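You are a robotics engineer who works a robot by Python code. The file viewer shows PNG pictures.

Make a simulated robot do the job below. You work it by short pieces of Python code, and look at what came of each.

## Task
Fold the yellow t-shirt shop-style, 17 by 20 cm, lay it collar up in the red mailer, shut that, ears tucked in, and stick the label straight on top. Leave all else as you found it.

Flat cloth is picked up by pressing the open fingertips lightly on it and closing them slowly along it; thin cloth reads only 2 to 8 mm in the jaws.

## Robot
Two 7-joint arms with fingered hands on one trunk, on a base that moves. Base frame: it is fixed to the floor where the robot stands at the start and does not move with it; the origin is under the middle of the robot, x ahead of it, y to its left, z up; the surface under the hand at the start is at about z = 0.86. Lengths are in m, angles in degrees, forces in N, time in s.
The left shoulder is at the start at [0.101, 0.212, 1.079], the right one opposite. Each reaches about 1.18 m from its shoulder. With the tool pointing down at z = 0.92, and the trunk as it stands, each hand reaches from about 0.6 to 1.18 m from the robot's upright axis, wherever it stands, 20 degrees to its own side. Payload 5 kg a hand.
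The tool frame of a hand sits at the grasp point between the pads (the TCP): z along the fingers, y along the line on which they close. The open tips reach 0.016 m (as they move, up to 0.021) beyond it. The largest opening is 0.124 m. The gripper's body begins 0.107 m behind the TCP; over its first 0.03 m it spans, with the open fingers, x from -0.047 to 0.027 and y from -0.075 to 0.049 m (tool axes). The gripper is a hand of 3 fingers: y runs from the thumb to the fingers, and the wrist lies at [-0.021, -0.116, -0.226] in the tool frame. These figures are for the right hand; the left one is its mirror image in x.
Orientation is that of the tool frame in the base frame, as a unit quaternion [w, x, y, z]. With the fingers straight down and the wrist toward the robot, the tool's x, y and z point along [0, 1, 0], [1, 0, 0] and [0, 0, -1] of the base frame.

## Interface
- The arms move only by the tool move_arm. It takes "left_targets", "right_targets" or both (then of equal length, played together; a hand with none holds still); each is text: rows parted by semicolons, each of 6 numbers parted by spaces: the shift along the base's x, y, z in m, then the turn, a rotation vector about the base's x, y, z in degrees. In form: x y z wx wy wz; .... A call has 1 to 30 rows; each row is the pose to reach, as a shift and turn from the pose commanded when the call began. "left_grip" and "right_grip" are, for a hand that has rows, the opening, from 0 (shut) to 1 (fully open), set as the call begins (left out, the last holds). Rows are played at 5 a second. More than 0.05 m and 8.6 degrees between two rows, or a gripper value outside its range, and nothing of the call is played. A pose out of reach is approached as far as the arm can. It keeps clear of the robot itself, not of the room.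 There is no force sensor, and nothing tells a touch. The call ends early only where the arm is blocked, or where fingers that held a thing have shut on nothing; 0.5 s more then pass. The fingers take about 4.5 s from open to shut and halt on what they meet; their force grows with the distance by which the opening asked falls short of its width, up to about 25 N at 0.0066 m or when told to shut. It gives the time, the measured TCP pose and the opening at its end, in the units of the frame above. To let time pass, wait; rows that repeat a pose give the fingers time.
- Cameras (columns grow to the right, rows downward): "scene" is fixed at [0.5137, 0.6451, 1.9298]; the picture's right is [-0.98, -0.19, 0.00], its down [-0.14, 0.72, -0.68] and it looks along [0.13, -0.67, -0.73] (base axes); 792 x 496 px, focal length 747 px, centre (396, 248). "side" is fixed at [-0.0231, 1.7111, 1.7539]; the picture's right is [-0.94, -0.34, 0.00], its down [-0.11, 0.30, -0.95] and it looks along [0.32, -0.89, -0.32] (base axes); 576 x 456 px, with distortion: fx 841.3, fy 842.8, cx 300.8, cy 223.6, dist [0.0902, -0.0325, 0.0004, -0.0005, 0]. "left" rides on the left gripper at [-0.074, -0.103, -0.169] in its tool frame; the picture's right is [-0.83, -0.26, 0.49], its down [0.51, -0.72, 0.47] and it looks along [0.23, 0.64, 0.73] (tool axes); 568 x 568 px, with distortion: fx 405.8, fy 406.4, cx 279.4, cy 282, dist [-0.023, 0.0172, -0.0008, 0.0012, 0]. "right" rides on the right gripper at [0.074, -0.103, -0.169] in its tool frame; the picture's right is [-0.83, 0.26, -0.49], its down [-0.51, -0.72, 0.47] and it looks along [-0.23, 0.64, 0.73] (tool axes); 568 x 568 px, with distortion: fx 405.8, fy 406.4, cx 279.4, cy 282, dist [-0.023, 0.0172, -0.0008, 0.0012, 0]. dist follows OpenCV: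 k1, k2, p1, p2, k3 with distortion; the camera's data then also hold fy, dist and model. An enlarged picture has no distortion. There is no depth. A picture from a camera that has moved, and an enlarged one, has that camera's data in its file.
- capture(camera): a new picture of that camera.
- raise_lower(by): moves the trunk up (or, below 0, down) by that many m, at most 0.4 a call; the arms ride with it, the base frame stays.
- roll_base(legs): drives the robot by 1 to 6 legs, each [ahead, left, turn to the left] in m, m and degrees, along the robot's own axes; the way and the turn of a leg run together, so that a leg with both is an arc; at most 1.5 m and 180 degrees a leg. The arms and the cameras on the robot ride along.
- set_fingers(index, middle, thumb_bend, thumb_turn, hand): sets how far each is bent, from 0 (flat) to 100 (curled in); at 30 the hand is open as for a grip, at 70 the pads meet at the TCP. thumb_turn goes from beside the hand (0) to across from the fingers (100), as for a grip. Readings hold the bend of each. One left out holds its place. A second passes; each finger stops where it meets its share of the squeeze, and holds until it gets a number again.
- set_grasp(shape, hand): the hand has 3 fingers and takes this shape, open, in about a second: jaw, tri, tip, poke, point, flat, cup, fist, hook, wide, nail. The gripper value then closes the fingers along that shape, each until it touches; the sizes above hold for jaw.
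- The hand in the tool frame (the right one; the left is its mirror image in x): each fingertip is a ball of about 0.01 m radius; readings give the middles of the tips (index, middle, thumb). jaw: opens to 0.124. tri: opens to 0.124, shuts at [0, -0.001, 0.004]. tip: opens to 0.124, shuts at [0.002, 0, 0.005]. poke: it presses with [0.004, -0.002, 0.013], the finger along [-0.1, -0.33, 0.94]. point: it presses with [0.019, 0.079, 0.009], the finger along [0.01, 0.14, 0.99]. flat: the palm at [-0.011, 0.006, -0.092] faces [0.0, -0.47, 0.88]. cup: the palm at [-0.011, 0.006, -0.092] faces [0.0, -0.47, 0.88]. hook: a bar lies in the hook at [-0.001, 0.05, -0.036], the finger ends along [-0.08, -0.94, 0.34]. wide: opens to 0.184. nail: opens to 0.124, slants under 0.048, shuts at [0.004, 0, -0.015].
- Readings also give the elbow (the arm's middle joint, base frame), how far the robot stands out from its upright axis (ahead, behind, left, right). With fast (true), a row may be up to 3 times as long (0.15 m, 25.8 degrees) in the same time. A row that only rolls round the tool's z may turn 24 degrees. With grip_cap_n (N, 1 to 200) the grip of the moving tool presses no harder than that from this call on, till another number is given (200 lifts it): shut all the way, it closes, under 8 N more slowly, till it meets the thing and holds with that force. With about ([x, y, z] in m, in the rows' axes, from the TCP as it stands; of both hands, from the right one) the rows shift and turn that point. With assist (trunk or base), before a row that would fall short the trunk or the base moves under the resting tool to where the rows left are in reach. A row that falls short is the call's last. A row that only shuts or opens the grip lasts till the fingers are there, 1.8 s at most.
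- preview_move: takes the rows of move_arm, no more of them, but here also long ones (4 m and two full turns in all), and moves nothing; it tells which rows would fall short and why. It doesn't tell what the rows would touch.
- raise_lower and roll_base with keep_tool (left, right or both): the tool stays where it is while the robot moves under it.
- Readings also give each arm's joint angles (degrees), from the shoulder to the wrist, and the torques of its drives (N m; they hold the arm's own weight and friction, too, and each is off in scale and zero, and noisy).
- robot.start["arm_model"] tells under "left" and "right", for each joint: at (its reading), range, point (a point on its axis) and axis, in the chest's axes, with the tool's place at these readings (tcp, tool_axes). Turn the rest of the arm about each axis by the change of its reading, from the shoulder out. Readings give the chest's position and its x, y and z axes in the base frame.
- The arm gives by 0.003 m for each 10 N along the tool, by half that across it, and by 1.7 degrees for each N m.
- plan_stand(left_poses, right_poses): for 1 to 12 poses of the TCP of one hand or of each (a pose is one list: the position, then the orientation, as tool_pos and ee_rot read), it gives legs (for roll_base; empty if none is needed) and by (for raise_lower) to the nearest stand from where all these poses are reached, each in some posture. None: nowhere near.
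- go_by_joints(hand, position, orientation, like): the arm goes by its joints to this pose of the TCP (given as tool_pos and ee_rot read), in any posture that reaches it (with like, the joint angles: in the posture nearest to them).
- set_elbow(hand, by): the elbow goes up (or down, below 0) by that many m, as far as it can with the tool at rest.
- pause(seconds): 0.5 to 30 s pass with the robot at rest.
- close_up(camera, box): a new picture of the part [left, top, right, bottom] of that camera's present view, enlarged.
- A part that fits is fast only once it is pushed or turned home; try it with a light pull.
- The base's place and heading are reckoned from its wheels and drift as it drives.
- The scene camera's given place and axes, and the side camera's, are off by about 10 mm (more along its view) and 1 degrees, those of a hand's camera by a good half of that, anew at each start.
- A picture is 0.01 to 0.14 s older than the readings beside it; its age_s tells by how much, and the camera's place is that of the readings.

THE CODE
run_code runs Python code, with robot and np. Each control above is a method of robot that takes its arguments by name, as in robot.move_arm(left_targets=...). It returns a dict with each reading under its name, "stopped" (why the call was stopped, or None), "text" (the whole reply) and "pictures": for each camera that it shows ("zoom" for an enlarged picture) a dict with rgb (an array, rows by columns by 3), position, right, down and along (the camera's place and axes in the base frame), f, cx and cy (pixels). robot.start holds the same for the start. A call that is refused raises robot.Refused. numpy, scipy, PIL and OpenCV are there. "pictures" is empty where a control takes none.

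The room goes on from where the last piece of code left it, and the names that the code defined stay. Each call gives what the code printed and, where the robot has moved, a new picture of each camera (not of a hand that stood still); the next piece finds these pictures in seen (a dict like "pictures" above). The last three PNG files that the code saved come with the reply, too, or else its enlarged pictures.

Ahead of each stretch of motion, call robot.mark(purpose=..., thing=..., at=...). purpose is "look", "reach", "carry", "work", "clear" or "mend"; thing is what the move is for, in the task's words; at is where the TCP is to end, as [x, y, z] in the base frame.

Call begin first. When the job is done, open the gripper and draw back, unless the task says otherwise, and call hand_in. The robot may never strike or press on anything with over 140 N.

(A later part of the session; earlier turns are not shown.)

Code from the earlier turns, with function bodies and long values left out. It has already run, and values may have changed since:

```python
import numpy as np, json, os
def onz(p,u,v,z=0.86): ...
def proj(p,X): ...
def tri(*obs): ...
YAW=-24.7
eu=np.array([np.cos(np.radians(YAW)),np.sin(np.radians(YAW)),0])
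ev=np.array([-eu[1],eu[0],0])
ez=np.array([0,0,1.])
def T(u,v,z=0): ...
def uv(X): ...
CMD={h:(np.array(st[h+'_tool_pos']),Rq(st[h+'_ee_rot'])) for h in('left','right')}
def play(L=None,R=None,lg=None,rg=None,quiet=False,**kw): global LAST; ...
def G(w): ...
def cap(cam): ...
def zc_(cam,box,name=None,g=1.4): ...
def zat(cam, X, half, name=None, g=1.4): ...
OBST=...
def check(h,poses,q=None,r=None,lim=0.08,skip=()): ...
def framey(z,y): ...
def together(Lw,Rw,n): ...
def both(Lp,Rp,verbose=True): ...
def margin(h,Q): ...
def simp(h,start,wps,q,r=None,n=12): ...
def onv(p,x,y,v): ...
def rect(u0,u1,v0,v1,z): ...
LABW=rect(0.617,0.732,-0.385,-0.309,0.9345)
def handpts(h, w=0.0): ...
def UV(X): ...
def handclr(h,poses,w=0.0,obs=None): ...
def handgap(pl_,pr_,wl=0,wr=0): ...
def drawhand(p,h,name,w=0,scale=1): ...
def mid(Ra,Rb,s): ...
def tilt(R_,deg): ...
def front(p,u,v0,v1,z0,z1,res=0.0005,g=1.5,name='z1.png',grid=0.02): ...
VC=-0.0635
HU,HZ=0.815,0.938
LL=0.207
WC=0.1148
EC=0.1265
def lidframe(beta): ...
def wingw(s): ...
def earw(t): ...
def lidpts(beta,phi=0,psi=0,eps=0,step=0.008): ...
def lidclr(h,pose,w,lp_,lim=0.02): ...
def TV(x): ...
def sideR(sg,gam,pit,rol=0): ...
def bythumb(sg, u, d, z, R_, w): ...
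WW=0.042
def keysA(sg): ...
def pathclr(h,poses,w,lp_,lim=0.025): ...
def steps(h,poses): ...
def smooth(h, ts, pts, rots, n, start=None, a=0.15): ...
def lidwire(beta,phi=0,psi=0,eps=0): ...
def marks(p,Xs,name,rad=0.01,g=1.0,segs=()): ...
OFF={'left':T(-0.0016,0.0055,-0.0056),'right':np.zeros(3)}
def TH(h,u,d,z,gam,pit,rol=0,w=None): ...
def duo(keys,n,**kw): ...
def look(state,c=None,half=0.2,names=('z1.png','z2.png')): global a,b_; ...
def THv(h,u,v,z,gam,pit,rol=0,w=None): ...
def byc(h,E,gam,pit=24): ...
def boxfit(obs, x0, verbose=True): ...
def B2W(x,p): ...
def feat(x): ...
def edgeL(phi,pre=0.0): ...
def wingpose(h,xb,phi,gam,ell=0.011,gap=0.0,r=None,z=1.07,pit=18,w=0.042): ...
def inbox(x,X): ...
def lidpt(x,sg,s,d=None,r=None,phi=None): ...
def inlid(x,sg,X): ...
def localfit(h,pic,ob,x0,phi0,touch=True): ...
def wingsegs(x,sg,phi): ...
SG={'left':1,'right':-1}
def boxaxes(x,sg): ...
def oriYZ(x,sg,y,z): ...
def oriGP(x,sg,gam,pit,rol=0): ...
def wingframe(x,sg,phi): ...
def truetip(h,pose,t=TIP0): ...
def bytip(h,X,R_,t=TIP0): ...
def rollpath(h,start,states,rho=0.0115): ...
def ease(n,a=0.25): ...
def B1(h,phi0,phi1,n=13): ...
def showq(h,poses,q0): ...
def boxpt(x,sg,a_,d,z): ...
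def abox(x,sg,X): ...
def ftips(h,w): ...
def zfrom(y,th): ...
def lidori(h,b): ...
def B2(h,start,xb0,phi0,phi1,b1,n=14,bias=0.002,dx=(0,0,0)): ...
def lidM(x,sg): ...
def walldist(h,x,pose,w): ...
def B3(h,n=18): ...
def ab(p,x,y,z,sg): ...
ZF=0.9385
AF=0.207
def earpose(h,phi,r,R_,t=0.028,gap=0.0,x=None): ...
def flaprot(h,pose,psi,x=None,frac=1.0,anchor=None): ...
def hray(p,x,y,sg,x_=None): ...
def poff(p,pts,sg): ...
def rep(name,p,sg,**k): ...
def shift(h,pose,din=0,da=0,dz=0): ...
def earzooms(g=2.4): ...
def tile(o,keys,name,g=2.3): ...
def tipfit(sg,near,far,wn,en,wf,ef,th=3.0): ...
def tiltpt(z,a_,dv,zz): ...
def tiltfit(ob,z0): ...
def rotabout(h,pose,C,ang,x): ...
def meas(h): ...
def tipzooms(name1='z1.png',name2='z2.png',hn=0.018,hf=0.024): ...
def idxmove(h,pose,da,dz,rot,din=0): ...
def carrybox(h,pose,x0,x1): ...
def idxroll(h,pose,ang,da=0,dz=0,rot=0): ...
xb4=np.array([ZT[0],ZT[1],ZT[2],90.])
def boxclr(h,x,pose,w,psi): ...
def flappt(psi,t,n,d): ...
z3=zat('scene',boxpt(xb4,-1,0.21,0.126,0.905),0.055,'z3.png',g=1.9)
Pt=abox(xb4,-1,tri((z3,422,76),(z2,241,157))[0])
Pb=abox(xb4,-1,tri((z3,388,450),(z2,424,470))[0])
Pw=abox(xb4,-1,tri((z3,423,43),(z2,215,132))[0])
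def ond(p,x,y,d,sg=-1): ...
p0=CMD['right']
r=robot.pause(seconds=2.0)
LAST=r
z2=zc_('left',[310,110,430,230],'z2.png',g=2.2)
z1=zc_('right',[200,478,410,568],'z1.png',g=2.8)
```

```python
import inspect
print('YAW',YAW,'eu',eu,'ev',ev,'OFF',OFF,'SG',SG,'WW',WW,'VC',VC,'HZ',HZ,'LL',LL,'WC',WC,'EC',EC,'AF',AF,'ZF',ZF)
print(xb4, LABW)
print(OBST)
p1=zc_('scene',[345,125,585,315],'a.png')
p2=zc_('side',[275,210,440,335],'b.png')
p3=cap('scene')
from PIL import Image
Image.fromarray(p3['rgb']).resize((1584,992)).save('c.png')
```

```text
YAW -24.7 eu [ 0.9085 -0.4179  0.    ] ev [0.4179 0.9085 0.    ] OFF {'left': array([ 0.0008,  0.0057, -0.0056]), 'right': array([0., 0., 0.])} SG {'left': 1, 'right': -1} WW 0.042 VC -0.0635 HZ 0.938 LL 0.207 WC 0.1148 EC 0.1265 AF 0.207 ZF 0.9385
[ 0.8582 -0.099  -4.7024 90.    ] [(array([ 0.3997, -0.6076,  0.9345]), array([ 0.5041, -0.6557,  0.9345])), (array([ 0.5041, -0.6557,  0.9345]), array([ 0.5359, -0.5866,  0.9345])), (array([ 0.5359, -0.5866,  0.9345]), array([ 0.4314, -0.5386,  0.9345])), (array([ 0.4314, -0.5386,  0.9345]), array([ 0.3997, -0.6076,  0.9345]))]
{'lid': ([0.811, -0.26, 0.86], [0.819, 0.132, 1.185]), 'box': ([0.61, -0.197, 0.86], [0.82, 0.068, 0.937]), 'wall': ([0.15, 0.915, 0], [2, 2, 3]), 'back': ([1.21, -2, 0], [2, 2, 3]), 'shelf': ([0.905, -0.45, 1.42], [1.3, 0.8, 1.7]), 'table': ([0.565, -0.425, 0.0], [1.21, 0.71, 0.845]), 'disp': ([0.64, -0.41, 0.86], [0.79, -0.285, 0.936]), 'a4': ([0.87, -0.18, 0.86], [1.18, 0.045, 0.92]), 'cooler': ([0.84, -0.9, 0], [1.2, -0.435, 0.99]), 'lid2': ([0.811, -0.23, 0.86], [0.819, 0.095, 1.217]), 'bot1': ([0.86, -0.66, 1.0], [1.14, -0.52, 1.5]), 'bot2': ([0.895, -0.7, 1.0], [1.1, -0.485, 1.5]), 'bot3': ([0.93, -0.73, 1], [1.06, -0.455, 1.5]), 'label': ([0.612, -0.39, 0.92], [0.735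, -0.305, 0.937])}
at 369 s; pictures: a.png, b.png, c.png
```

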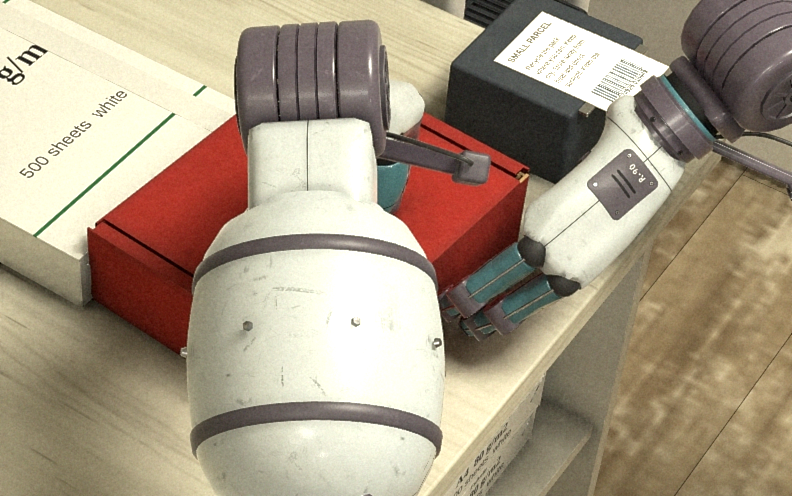

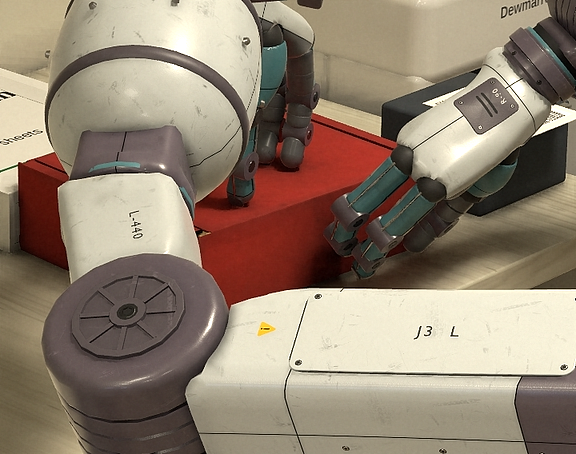

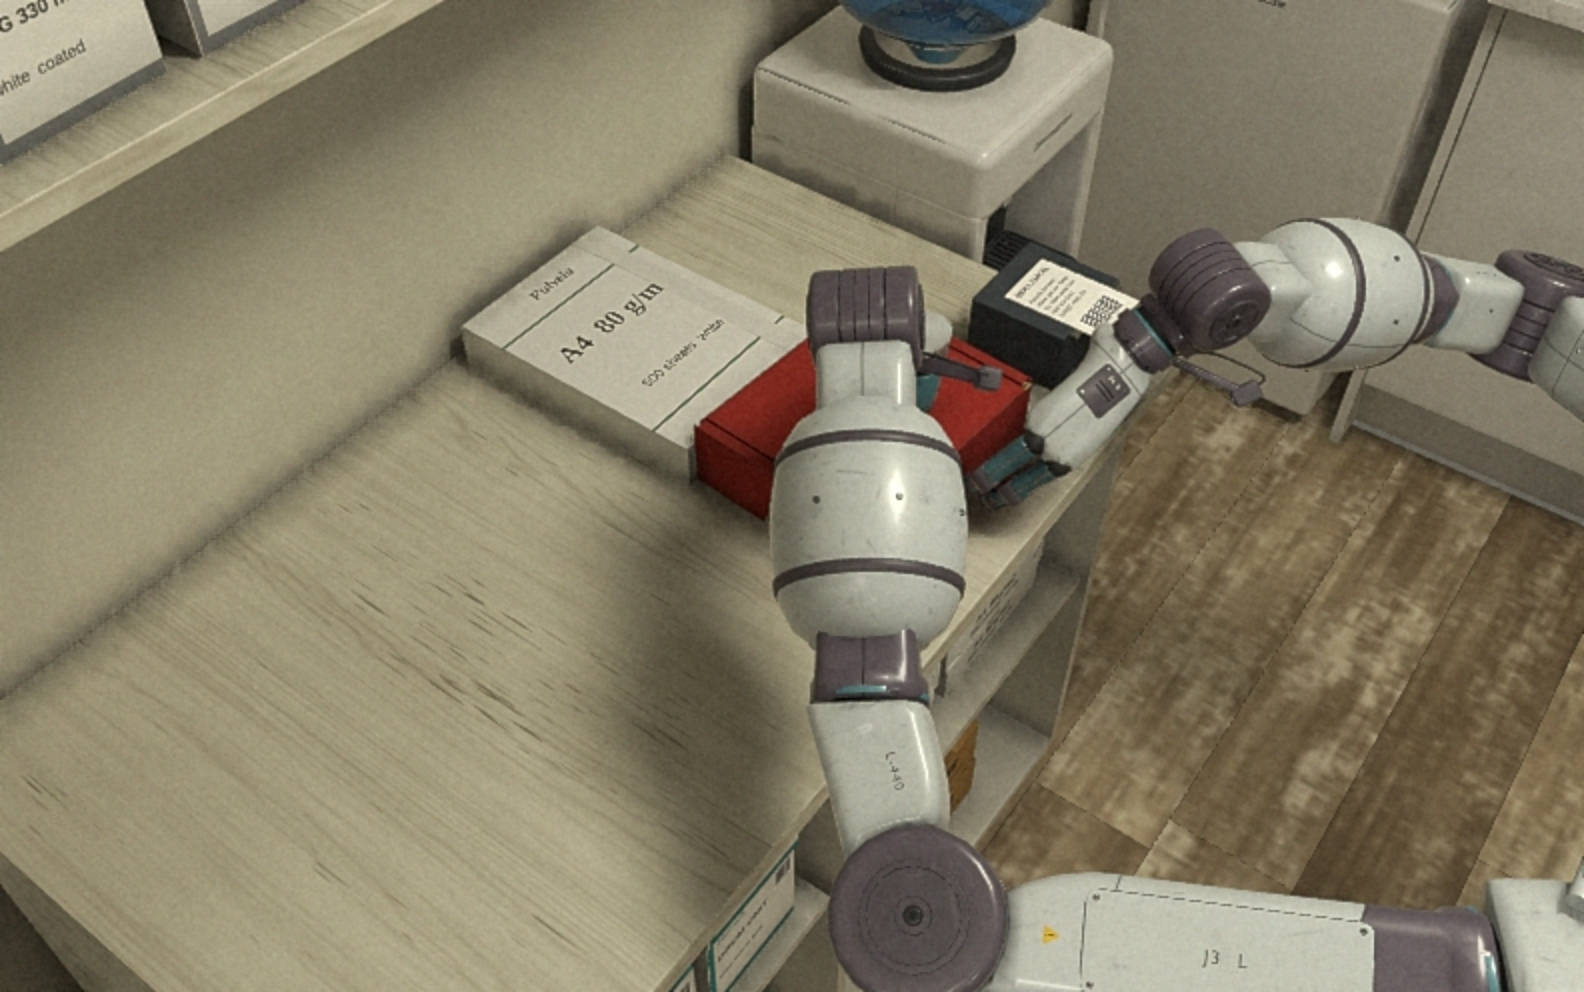

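```python
P=[shift('right',CMD['right'],0,da,dz) for da,dz in [(0.005,0.001),(0.014,0.003),(0.028,0.008),(0.04,0.015)]]
print(steps('right',P))
print(check('right',P,skip=('lid','lid2','box')))
print(uv(P[-1][0]))
robot.mark(purpose='clear',thing='flap of the mailer',at=[float(x) for x in P[-1][0]])
r=play(None,P)
p1=zc_('scene',[345,125,585,315],'a.png')
p2=zc_('side',[275,210,440,335],'b.png')
```

```text
(np.float64(0.015), np.float64(0.0))
right q [ 96.  51. -52. 123.  71. -61. -33.] err 0.000 margin 20 (J4) {'table': (0.037, 'finger')}
[ 96.2358  50.7921 -51.7168 123.4324  71.2744 -61.3257 -33.1233]
[ 0.589  -0.1335  0.8991]
right t=370.5 [ 0.4788 -0.3673  0.8997] err mm [-0.6  0.1  0.6] deg [-0.2  0.1 -0.3] w 0.0459 elbow uv [ 0.27 -0.62  0.93] q [96.1, 50.7, -51.4, 123.7, 70.9, -61.7, -32.7]
at 371 s; pictures: scene, right, side, a.png, b.png
```

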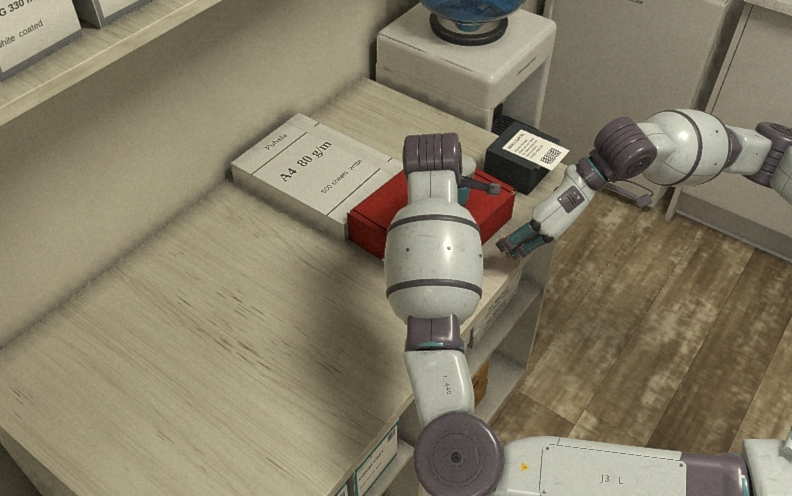

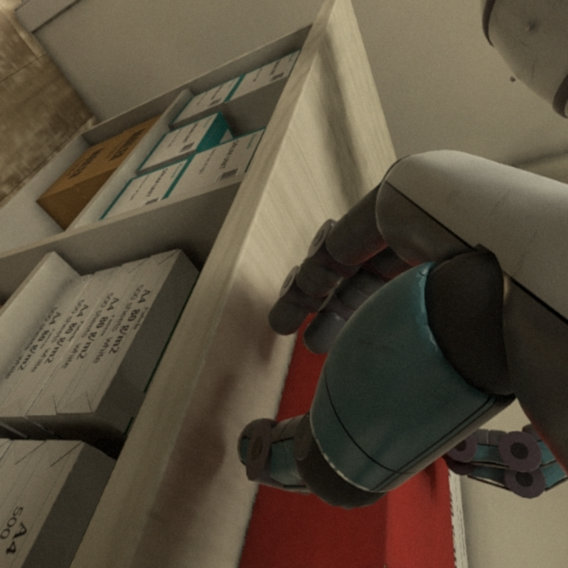

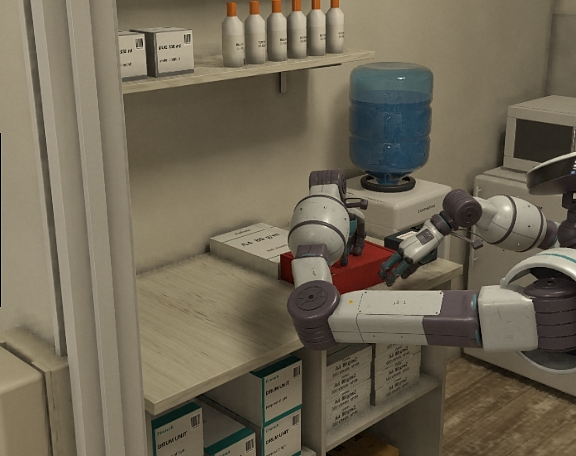

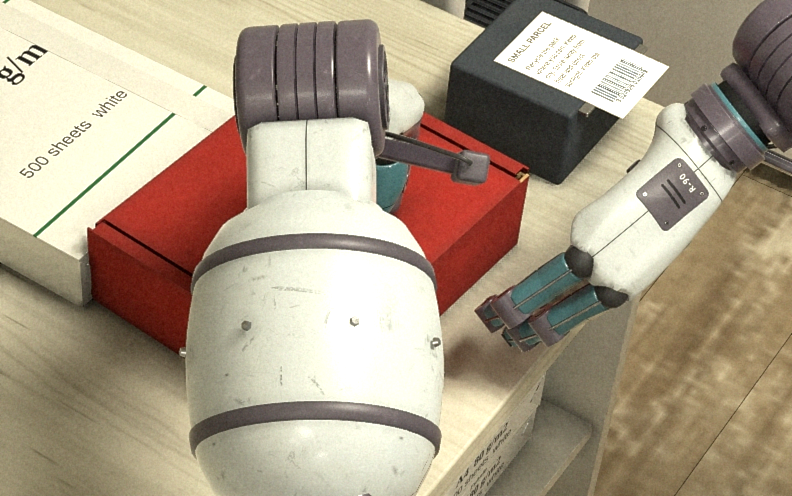

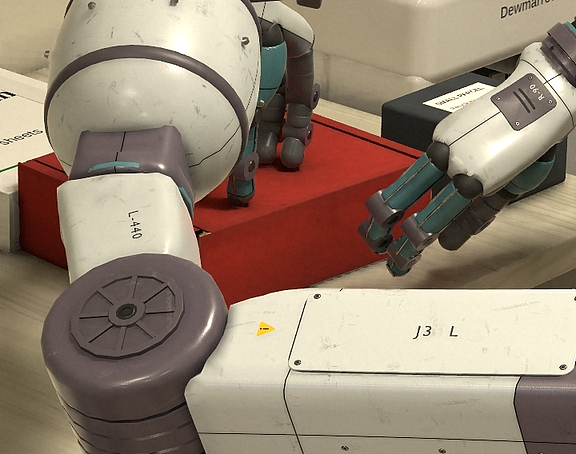

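```python
Xr=boxpt(xb4,-1,0.207,0.125,0.90)
p1=zat('scene',Xr,0.07,'a.png',g=1.6)
p2=zat('side',boxpt(xb4,1,0.207,0.0,0.90),0.13,'b.png',g=1.8)
for psi in (90,80,70):
    try:
        print(psi,[np.round(proj(p1,boxpt(xb4,-1,*[ (0.207+0.074*np.cos(np.radians(psi))), 0.13, 0.9385-0.074*np.sin(np.radians(psi))])),0)])
    except Exception as e: print(e)
print(np.round(proj(p1,boxpt(xb4,-1,0.207,0.13,0.9385)),0))
```

```text
90 [array([[393., 386.]])]
80 [array([[453., 415.]])]
70 [array([[514., 434.]])]
[[442.  81.]]
at 371 s; pictures: a.png, b.png
```

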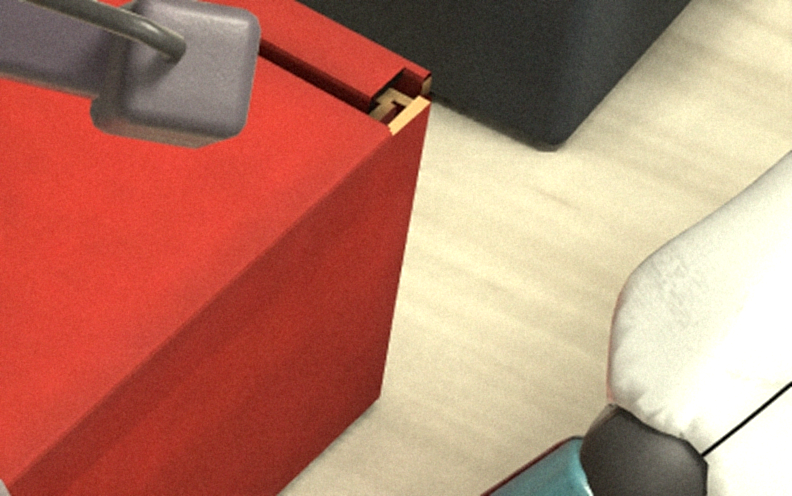

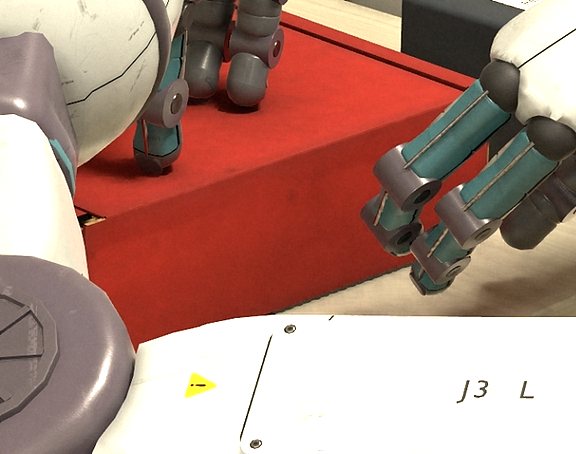

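```python
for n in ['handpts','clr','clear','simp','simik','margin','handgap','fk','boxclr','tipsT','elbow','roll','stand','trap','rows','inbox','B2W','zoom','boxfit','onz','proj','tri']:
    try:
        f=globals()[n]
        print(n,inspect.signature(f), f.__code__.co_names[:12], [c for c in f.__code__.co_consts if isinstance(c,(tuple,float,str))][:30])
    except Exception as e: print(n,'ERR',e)
am=robot.start['arm_model']
print(type(am['right']), am['right'].keys() if isinstance(am['right'],dict) else '')
print(am['right'])
p1=zat('scene',T(0.66,-0.347,0.93),0.075,'a.png',g=1.0)
p2=zat('side',T(0.66,-0.347,0.93),0.10,'b.png',g=1.2)
```

```text
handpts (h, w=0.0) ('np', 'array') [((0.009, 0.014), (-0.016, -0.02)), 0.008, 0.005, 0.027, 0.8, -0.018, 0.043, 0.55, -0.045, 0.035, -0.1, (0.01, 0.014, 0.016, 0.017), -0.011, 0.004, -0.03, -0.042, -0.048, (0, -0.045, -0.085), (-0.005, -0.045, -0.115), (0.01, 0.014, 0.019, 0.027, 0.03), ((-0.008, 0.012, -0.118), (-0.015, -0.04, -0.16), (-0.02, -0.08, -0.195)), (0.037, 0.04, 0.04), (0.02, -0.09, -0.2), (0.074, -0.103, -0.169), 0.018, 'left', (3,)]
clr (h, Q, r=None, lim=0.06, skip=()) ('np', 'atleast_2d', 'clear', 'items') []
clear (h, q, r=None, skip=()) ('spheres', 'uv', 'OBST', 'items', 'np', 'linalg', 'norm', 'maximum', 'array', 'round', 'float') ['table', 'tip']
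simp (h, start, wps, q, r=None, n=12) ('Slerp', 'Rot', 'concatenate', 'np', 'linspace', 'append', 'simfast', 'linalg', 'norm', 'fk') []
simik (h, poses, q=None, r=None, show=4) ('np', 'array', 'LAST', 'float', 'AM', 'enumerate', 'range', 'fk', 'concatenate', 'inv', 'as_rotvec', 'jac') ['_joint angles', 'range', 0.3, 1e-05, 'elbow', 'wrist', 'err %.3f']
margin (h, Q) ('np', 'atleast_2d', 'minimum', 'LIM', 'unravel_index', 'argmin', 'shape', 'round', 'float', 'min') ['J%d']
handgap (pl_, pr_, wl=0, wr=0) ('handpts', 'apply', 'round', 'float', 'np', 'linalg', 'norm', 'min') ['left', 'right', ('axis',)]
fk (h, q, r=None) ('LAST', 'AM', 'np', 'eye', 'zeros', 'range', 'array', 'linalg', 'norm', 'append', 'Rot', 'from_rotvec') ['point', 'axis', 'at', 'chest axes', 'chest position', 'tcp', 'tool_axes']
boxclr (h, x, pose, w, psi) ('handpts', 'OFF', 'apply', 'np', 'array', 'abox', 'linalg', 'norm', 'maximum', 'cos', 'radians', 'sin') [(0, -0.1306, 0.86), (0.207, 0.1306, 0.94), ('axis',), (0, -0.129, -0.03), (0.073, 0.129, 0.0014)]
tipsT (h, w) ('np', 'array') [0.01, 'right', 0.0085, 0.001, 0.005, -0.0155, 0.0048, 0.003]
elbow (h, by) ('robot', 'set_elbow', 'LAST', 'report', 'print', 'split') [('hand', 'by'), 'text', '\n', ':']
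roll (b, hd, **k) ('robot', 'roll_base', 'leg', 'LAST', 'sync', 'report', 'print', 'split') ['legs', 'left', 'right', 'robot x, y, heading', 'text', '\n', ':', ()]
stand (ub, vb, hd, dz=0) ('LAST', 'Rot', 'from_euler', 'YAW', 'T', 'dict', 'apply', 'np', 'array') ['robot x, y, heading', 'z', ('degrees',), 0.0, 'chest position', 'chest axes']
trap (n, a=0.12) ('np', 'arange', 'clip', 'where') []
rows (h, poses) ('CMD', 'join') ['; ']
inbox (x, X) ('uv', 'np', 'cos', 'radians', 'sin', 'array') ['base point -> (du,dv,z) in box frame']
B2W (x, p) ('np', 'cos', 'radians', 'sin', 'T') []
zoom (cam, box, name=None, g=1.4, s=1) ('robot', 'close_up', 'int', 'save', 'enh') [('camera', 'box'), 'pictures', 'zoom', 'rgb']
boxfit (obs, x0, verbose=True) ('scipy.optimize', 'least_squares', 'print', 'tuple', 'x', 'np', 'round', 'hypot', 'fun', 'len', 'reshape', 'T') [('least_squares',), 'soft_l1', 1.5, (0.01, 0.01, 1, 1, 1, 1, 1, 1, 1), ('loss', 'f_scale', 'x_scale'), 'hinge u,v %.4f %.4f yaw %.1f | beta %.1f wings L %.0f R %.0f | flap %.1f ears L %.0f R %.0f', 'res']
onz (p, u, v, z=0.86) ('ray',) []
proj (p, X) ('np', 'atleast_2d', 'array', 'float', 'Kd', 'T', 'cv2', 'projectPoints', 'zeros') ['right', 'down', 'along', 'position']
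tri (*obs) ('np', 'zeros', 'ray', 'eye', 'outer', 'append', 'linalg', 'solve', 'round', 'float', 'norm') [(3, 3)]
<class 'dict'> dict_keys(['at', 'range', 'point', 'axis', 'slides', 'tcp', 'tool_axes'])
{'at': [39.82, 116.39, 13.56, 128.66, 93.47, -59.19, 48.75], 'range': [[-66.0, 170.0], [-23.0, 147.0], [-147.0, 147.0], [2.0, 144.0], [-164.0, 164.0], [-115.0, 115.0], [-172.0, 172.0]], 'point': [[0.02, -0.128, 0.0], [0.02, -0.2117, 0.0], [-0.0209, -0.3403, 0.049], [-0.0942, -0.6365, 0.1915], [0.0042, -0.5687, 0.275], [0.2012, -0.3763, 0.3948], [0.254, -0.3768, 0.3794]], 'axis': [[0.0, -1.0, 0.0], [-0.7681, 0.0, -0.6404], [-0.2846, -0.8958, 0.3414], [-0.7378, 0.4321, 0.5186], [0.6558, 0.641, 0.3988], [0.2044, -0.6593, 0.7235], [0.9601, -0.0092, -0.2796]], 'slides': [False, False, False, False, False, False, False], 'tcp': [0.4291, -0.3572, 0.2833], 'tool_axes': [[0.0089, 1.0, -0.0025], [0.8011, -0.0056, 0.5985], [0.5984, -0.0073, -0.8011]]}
at 371 s; pictures: a.png, b.png
```

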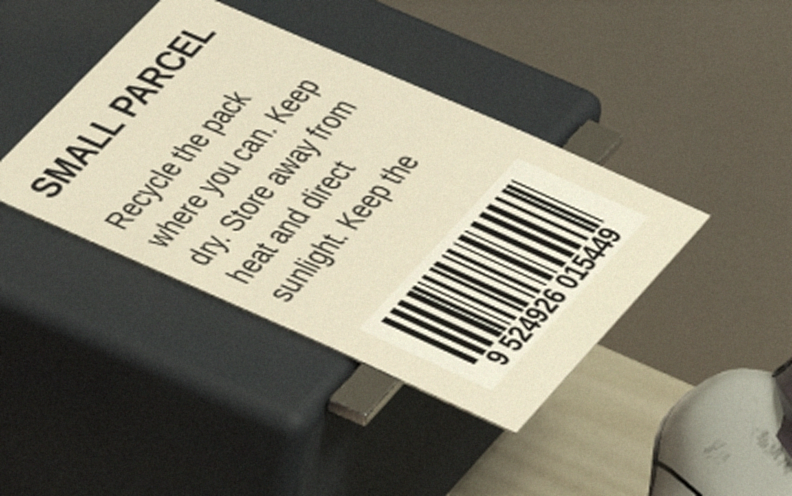

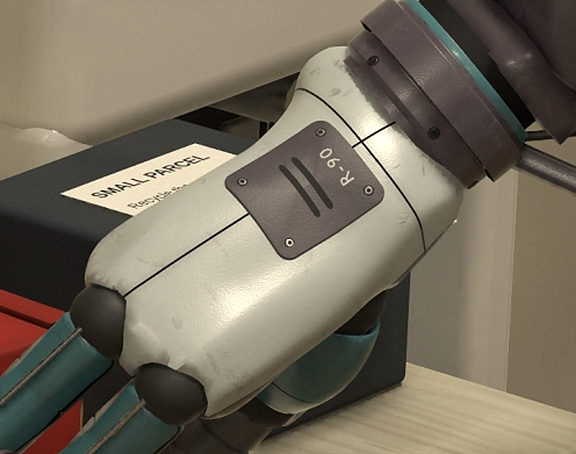

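```python
from scipy.spatial.transform import Rotation as Rot, Slerp
def RL(th,top='thumb',phi=0,yaw=0):
    t=np.radians(th); a=np.radians(yaw)
    U=np.cos(a)*eu+np.sin(a)*ev
    z=np.cos(t)*U-np.sin(t)*ez; n=np.sin(t)*U+np.cos(t)*ez
    z=Rot.from_rotvec(n*np.radians(phi)).apply(z)
    return framey(z,-n if top=='thumb' else n)
q0=np.array(LAST['right_joint angles'])
print(uv(LAST['chest position']))
for top in ('thumb','fingers'):
  for phi in (0,20,35):
    for th in (0,10):
        wps=[(T(0.54,-0.24,0.93),Slerp([0,1],Rot.concatenate([CMD['right'][1],RL(th,top,phi)]))(0.6)),(T(0.58,-0.347,0.9345),RL(th,top,phi)),(T(0.625,-0.347,0.9345),RL(th,top,phi)),(T(0.60,-0.347,1.0),RL(20,top,phi)),(T(0.665,-0.08,0.99),RL(28,top,phi))]
        out=simp('right',CMD['right'],wps,q0)
        if phi==0 and th==0 and top=='thumb': print(type(out),[np.shape(o) for o in out])
        Q=out[0] if np.ndim(out[0])==2 else out[1]
        print(top,phi,th,[np.round(o,4) for o in out if np.ndim(o)==0],margin('right',Q))
        for k in (23,35,59): print('    ',np.round(Q[k]))
```

```text
[-0.0386 -0.0536  1.0903]
<class 'tuple'> [(60, 7), ()]
thumb 0 0 [np.float64(0.0)] (3, 'J4')
     [ 106.   74.  -72.  140.   35.  -73. -108.]
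     [ 106.   70.  -72.  134.   36.  -71. -110.]
     [ 124.   30.  -72.  109.   69. -101. -106.]
thumb 0 10 [np.float64(0.0)] (7, 'J4')
     [ 108.   71.  -68.  137.   50.  -79. -114.]
     [ 109.   68.  -68.  131.   50.  -78. -117.]
     [ 123.   29.  -71.  109.   68. -102. -106.]
thumb 20 0 [np.float64(0.0)] (4, 'J4')
     [  98.   83.  -65.  137.   50.  -48. -133.]
     [  99.   78.  -65.  131.   52.  -49. -137.]
     [ 120.   37.  -67.  112.   75.  -87. -124.]
thumb 20 10 [np.float64(0.0)] (7, 'J4')
     [ 100.   80.  -60.  134.   66.  -58. -140.]
     [ 101.   76.  -60.  128.   66.  -59. -143.]
     [ 118.   37.  -65.  112.   74.  -89. -124.]
thumb 35 0 [np.float64(0.0)] (3, 'J7')
     [  94.   87.  -61.  131.   74.  -37. -165.]
     [  95.   81.  -60.  125.   76.  -39. -168.]
     [ 116.   42.  -63.  111.   84.  -79. -141.]
thumb 35 10 [np.float64(0.0)] (2, 'J7')
     [  94.   83.  -55.  128.   86.  -49. -168.]
     [  96.   78.  -55.  122.   86.  -52. -170.]
     [ 114.   41.  -61.  111.   83.  -80. -141.]
fingers 0 0 [np.float64(0.0)] (4, 'J4')
     [ 30.  10.   9. 128.   6.   4.   7.]
     [ 36.  10.   8. 123.   6.   4.   7.]
     [ 53. -13. -16. 128. -24. -48.   6.]
fingers 0 10 [np.float64(0.0)] (2, 'J4')
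     [ 31.  14.   9. 133.  -3. -12.  19.]
     [ 36.  14.   7. 128.  -3. -12.  19.]
     [ 55.  -6. -20. 128. -27. -52.  15.]
fingers 20 0 [np.float64(0.0)] (10, 'J4')
     [ 29.  41.   1. 122.  45.  20.  -3.]
     [ 36.  41.  -3. 117.  45.  20.  -2.]
     [ 54.  -4. -10. 128.   8. -46.   4.]
fingers 20 10 [np.float64(0.0)] (8, 'J4')
     [ 28.  36.   7. 127.  36.   2.   9.]
     [ 35.  36.   3. 122.  36.   2.   8.]
     [ 56.   1. -13. 128.   4. -46.  13.]
fingers 35 0 [np.float64(0.0)] (4, 'J5')
     [ 35.  23.  15. 116. 142. -33. -95.]
     [ 41.  23.  12. 110. 141. -33. -96.]
     [ 80.  46. -50. 124. 160.  34. -88.]
fingers 35 10 [np.float64(0.0)] (7, 'J5')
     [ 33.  29.  14. 120. 129. -24. -76.]
     [ 39.  29.  10. 114. 129. -24. -77.]
     [ 84.  48. -55. 124. 157.  36. -83.]
at 371 s; pictures: none, as the robot has not moved
```

```python
tM=np.array([-0.0035,0.0006,0.0036])
def RLh(yaw):   # left hand straight down, index-thumb line along box V
    a=np.radians(yaw); U=np.cos(a)*eu+np.sin(a)*ev; V=-np.sin(a)*eu+np.cos(a)*ev
    return framey(-ez,-V+0.104*U)
print('now',np.round(abox(xb4,1,truetip('left',CMD['left'],tM)),4))
Rh=RLh(xb4[2])
sl=Slerp([0,1],Rot.concatenate([CMD['left'][1],Rh]))
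Lw=[bytip('left',boxpt(xb4,1,0.147,0.01,0.962),sl(0.05),tM),
    bytip('left',boxpt(xb4,1,0.07,0.005,0.975),sl(0.55),tM),
    bytip('left',boxpt(xb4,1,-0.015,0.0,0.966),Rh,tM),
    bytip('left',boxpt(xb4,1,-0.023,0.0,0.9365),Rh,tM)]
TH,PH=6,8
Rg=RL(TH,'thumb',PH)
sr=Slerp([0,1],Rot.concatenate([CMD['right'][1],Rg]))
Rw=[(T(0.578,-0.16,0.92),sr(0.12)),(T(0.565,-0.23,0.945),sr(0.48)),(T(0.568,-0.31,0.945),sr(0.85)),(T(0.578,-0.349,0.937),Rg)]
Lp,Rp=together(Lw,Rw,19)
print(steps('left',Lp),steps('right',Rp))
print(check('left',Lp,skip=('lid','lid2','box')))
print(check('right',Rp,skip=('lid','lid2','box')))
both(Lp,Rp)
for p in Lp: print(np.round(abox(xb4,1,truetip('left',p,tM)),3),end=' ')
print(min(boxclr('right',xb4,p,0.045,90)[0] if np.ndim(boxclr('right',xb4,p,0.045,90)) else boxclr('right',xb4,p,0.045,90) for p in Rp))
```

```text
now [0.1662 0.0166 0.9416]
(np.float64(0.025), np.float64(2.3)) (np.float64(0.021), np.float64(9.5))
left q [129.  -5. -58.  10.  95. -86. -74.] err 0.010 margin 8 (J4) {'a4': (-0.001, 'tip')}
[128.9925  -4.5498 -58.1131  10.039   94.6819 -86.2819 -74.3189]
right q [ 103.   77.  -65.  138.   50.  -67. -121.] err 0.000 margin 5 (J4) {'table': (0.036, 'finger'), 'disp': (0.049, 'tip'), 'label': (0.024, 'tip')}
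[ 103.1269   76.9081  -65.0947  138.0812   49.5885  -66.9348 -120.9604]
left q [129.  -5. -58.  10.  95. -86. -74.] err 0.010 margin 8 (J4) {'lid': (-0.047, 'fore'), 'box': (-0.01, 'tip'), 'a4': (-0.001, 'tip'), 'lid2': (-0.055, 'fore')}
right q [ 103.   77.  -65.  138.   50.  -67. -121.] err 0.000 margin 5 (J4) {'box': (-0.005, 'tip'), 'disp': (0.049, 'tip'), 'label': (0.024, 'tip')}
gap (0.078, 'tip', 'tip') clear -0.055 left hand would fall short: row 14, 15, 16, 17, 18, 19 (row 14: the arm is stretched; short by 0.009 m and 1.0 degrees; the last pose is in reach with the trunk moved by -0.15 m; with assist the robot looks for a place from which the rows are in reach)
[0.166 0.016 0.943] [0.165 0.016 0.947] [0.161 0.015 0.952] [0.156 0.013 0.956] [0.149 0.011 0.961] [0.14  0.009 0.965] [0.123 0.008 0.969] [0.102 0.007 0.972] [0.08  0.006 0.975] [0.059 0.004 0.975] [0.034 0.003 0.973] [0.009 0.001 0.971] [-0.009  0.     0.968] [-0.016 -0.     0.965] [-0.019 -0.     0.96 ] [-0.021 -0.     0.953] [-0.023 -0.     0.945] [-0.023 -0.     0.939] [-0.023 -0.     0.936] 0.035
at 371 s; pictures: scene, side
```

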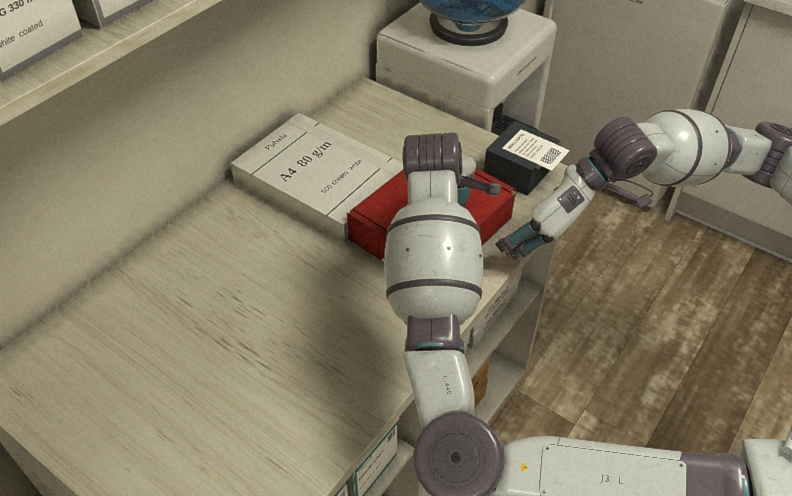

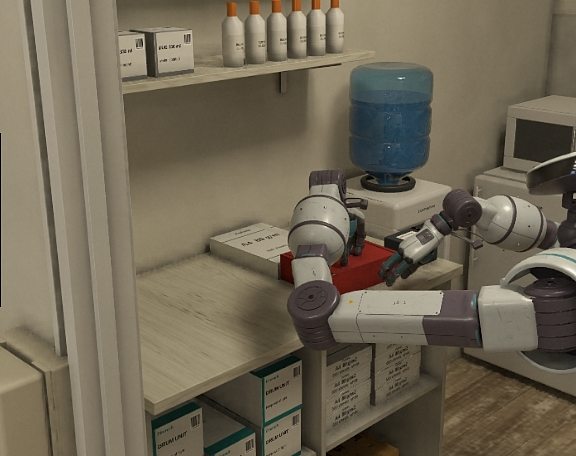

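```python
def RLh(yaw,lean=17):
    a=np.radians(yaw); U=np.cos(a)*eu+np.sin(a)*ev; V=-np.sin(a)*eu+np.cos(a)*ev; t=np.radians(lean)
    z=np.sin(t)*U-np.cos(t)*ez; x=np.cos(t)*U+np.sin(t)*ez
    return framey(z,-V+0.104*x)
Rh=RLh(xb4[2])
sl=Slerp([0,1],Rot.concatenate([CMD['left'][1],Rh]))
Lw=[bytip('left',boxpt(xb4,1,0.16,0.015,0.963),sl(0.08),tM),
    bytip('left',boxpt(xb4,1,0.08,0.007,0.977),sl(0.6),tM),
    bytip('left',boxpt(xb4,1,-0.014,0.0,0.966),Rh,tM),
    bytip('left',boxpt(xb4,1,-0.026,0.0,0.9355),Rh,tM)]
Lp,Rp=together(Lw,Rw,22)
print(steps('left',Lp),steps('right',Rp))
both(Lp,Rp)
for p in Lp: print(np.round(abox(xb4,1,truetip('left',p,tM)),3),end=' ')
print()
for t in LAST['left_fingertips']: print(np.round(abox(xb4,1,truetip('left',Lp[-1],np.array(t))),4))
# ream height
ps=zc_('scene',[325,195,385,255],'a.png',g=1.2)
for z in (0.861,0.91,0.92): print(z,np.round(proj(ps,T(0.87,0.045,z))))
```

```text
(np.float64(0.024), np.float64(2.8)) (np.float64(0.018), np.float64(8.2))
left q [120.  10. -58.  46.  89. -73. -64.] err 0.000 margin 33 (J2) {'lid': (-0.06, 'fore'), 'box': (-0.01, 'tip'), 'a4': (-0.002, 'tip'), 'lid2': (-0.062, 'fore')}
right q [ 103.   77.  -65.  138.   50.  -67. -121.] err 0.000 margin 5 (J4) {'box': (-0.006, 'tip'), 'disp': (0.049, 'tip'), 'label': (0.024, 'tip')}
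gap (0.077, 'tip', 'tip') clear -0.062 every row is in reach
[0.166 0.017 0.943] [0.166 0.017 0.945] [0.165 0.016 0.95 ] [0.164 0.016 0.954] [0.162 0.016 0.959] [0.16  0.015 0.962] [0.154 0.014 0.966] [0.14  0.013 0.97 ] [0.121 0.011 0.974] [0.1   0.009 0.976] [0.08  0.007 0.977] [0.059 0.005 0.976] [0.035 0.003 0.974] [0.012 0.002 0.972] [-0.006  0.     0.969] [-0.015 -0.     0.965] [-0.019 -0.     0.961] [-0.022 -0.     0.955] [-0.024 -0.     0.949] [-0.026 -0.     0.942] [-0.026 -0.     0.937] [-0.026 -0.     0.936] 
[-0.0261 -0.044   0.935 ]
[-0.0488 -0.0409  0.9417]
[-0.0258  0.0439  0.9361]
0.861 [[313. 406.]]
0.91 [[303. 261.]]
0.92 [[301. 230.]]
at 371 s; pictures: scene, side, a.png
```

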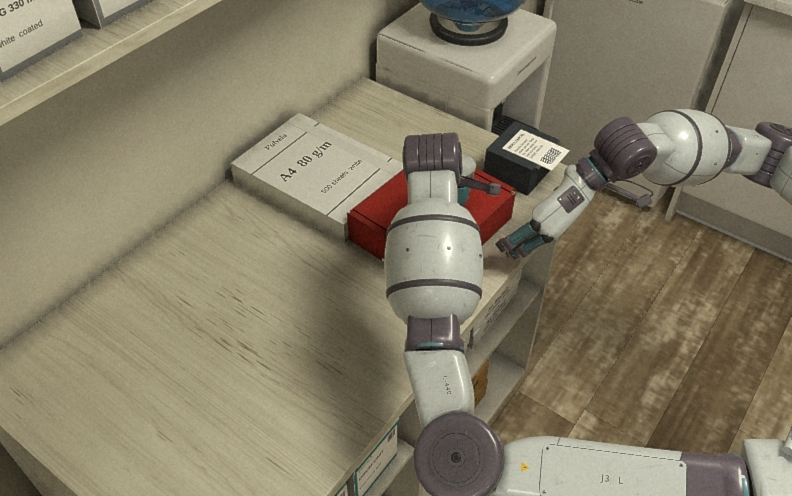

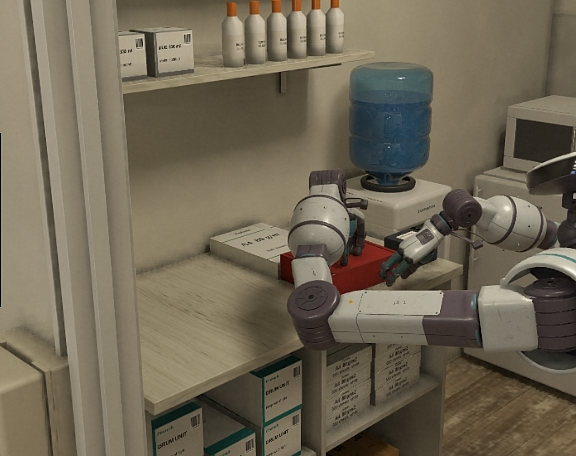

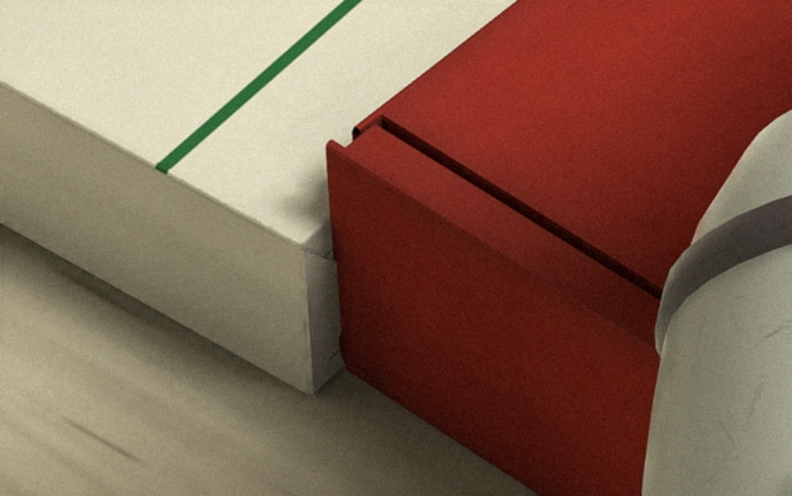

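```python
Lw[-1]=bytip('left',boxpt(xb4,1,-0.026,0.0,0.931),Rh,tM)
Lp,Rp=together(Lw,Rw,22)
print(steps('left',Lp),steps('right',Rp))
robot.mark(purpose='reach',thing='label (right hand); rear edge of the red mailer (left hand)',at=[float(x) for x in Rp[-1][0]])
r=play(Lp,Rp,rg=G(0.032))
p1=zc_('scene',[345,125,585,315],'a.png')
p2=zc_('side',[275,210,440,335],'b.png')
print(LAST['right_fingertips'],LAST['left_fingertips'])
```

```text
(np.float64(0.024), np.float64(2.8)) (np.float64(0.018), np.float64(8.2))
left t=376.1 [ 0.7644 -0.4557  0.9307] err mm [0.2 0.2 0.9] deg [ 0.  -0.1  0.4] w 0.069 elbow uv [0.45 0.22 1.04] q [119.5, 10.4, -58.2, 47.2, 88.3, -73.1, -63.6]
right t=376.1 [ 0.3778 -0.5592  0.9382] err mm [-1.5 -0.6  1.2] deg [-0.  -0.3 -0. ] w 0.0304 elbow uv [ 0.11 -0.72  1.04] q [102.2, 77.2, -63.9, 138.3, 49.6, -66.9, -121.1]
[[0.0086, 0.0265, 0.0051], [-0.0149, 0.0259, 0.0053], [-0.0003, -0.0272, 0.0034]] [[-0.0084, 0.0437, 0.0047], [0.0166, 0.0445, 0.0055], [-0.0004, -0.0459, 0.0029]]
at 376 s; pictures: scene, right, left, side, a.png, b.png
```

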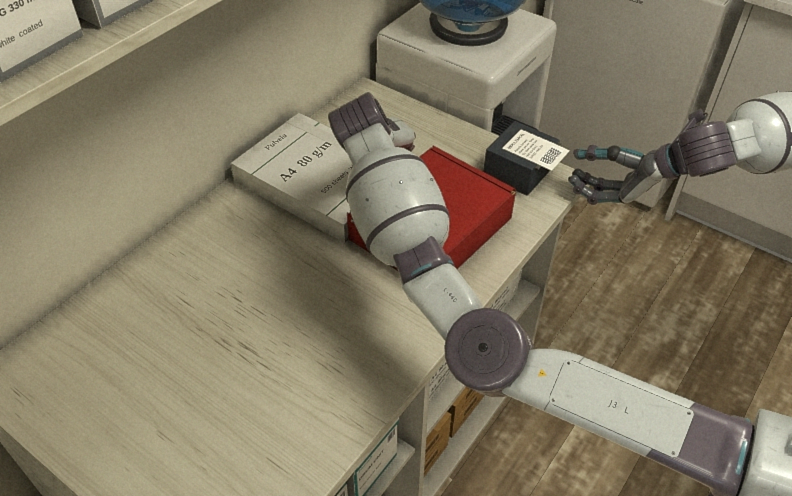

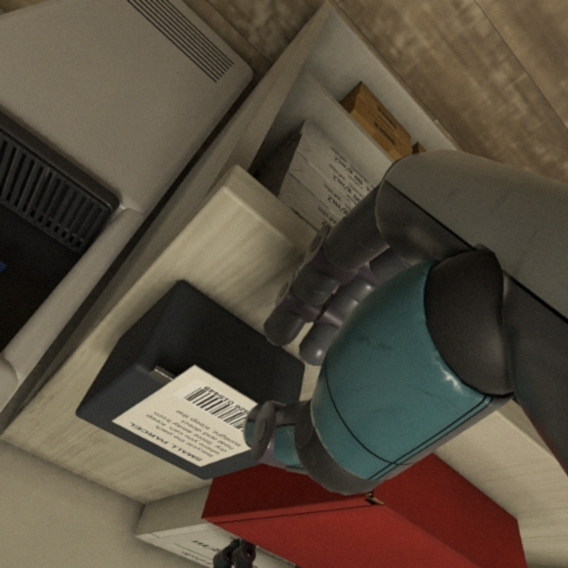

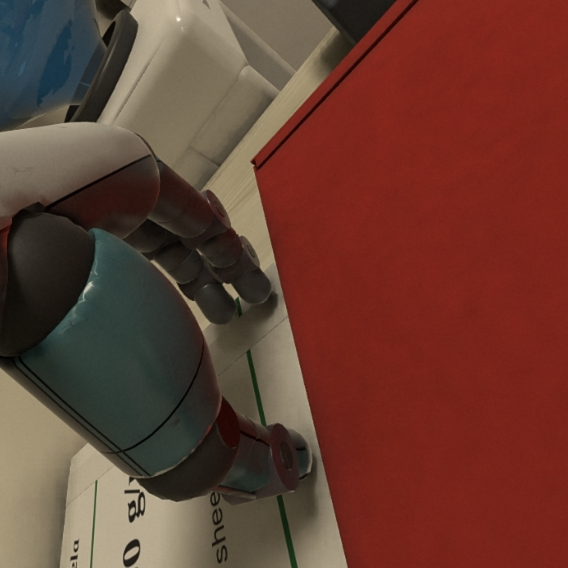

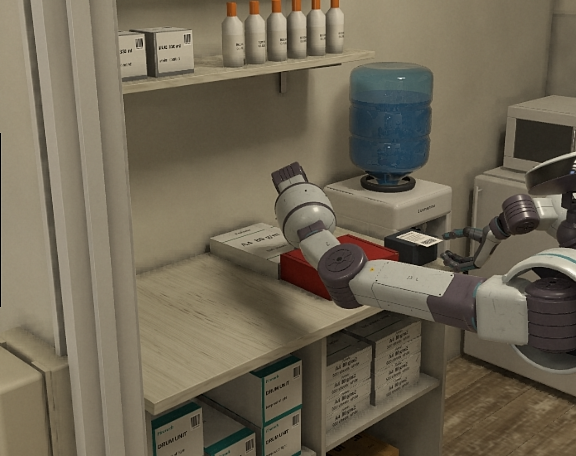

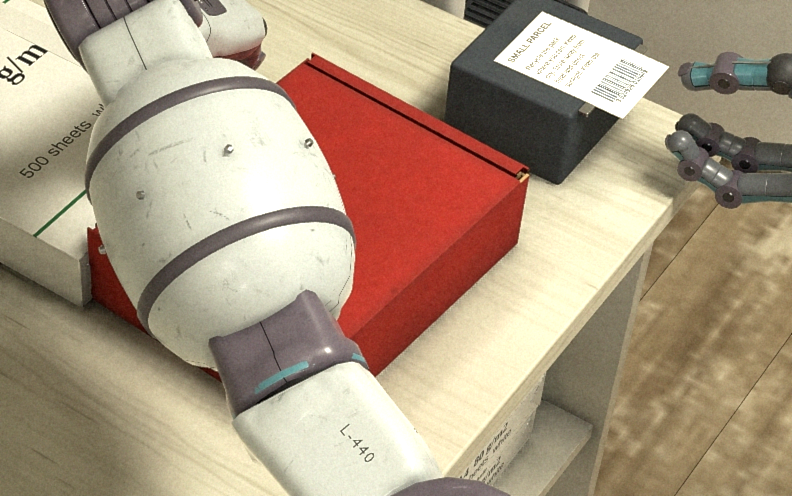

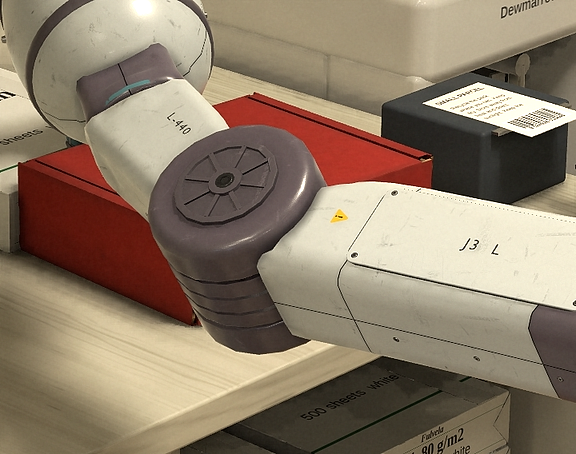

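```python
xb5=np.array([0.821,-0.088,0.0,90.])
def xm(s): return xb4*(1-s)+xb5*s
ts=[0.15,0.35,0.55,0.78,1.0]
pp=[bytip('left',boxpt(xb4,1,-0.0135,0.0,0.931),Rh,tM)]+[bytip('left',boxpt(xm(s),1,-0.013,0.0,0.931),RLh(xm(s)[2]),tM) for s in (0.1,0.25,0.45,0.65,0.83,0.95,1.0)]
P=[bytip('left',boxpt(xb4,1,-0.019,0.0,0.931),Rh,tM)]+pp
print(steps('left',P),check('left',P,skip=('lid','lid2','box','a4')))
robot.mark(purpose='mend',thing='red mailer, back toward where it stood',at=[float(x) for x in P[-1][0]])
r=play(P,None)
p1=zc_('scene',[345,125,585,315],'a.png')
```

```text
left q [116.  18. -59.  66.  85. -71. -49.] err 0.000 margin 34 (J2) {}
(np.float64(0.008), np.float64(0.9)) [115.9987  18.4202 -59.3496  65.5964  84.8236 -71.2107 -49.2612]
left t=378.1 [ 0.7239 -0.4229  0.9305] err mm [-0.3 -0.1  0.7] deg [-0.   0.1  0.2] w 0.0709 elbow uv [0.44 0.28 1.01] q [116.6, 18.7, -60.3, 65.8, 85.4, -70.7, -48.8]
at 378 s; pictures: scene, left, side, a.png
```

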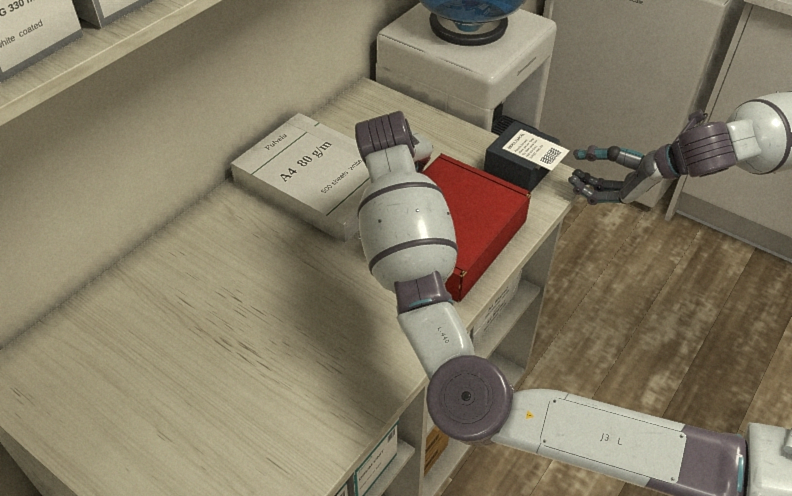

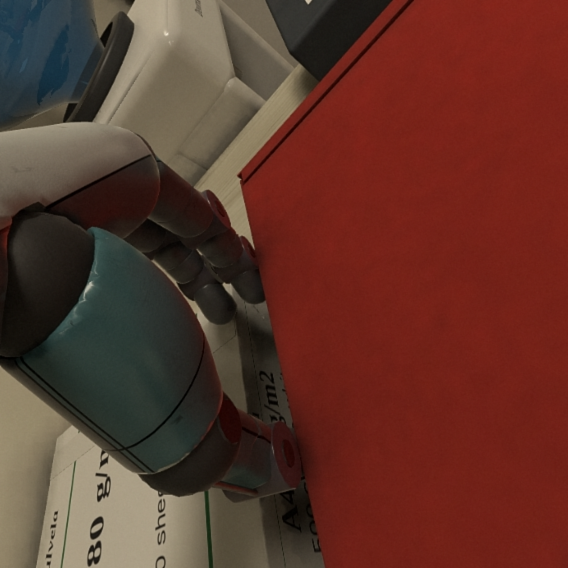

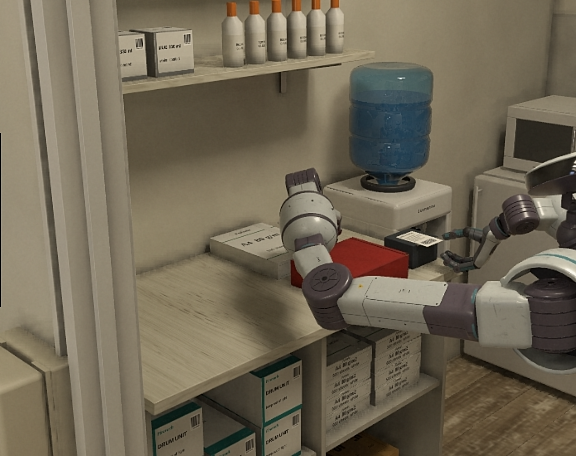

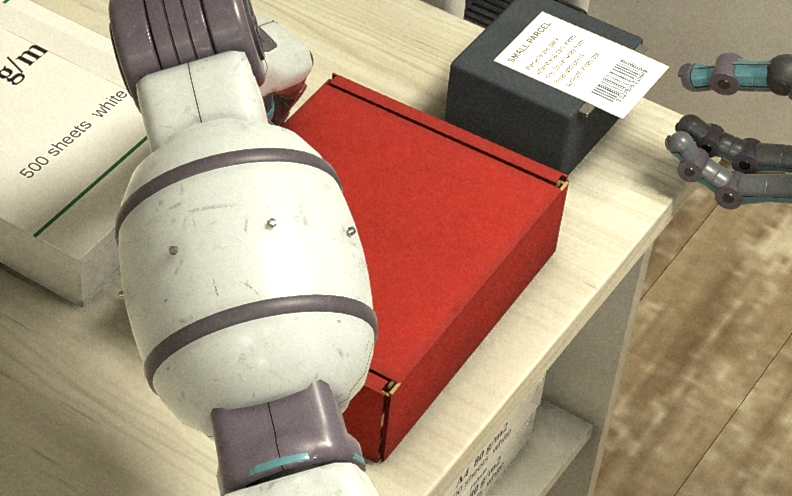

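```python
pa=zat('scene',boxpt(xb5,1,0.207,0.125,0.905),0.065,'a.png',g=1.8)
pb=zc_('right',[95,330,305,490],'b.png',g=1.0)
pc=zat('scene',T(0.645,-0.347,0.93),0.105,'c.png',g=1.0)
for n,p in (('b',pb),('c',pc)):
    print(n,p['rgb'].shape,np.round(proj(p,[l[0] for l in LABW]),1).tolist())
```

```text
b (568, 568, 3) [[251.9, 144.5], [39.4, 295.7], [274.4, 419.6], [534.7, 320.9]]
c (496, 792, 3) [[560.5, 205.9], [184.3, 47.0], [42.3, 189.6], [424.6, 357.2]]
at 378 s; pictures: a.png, b.png, c.png
```

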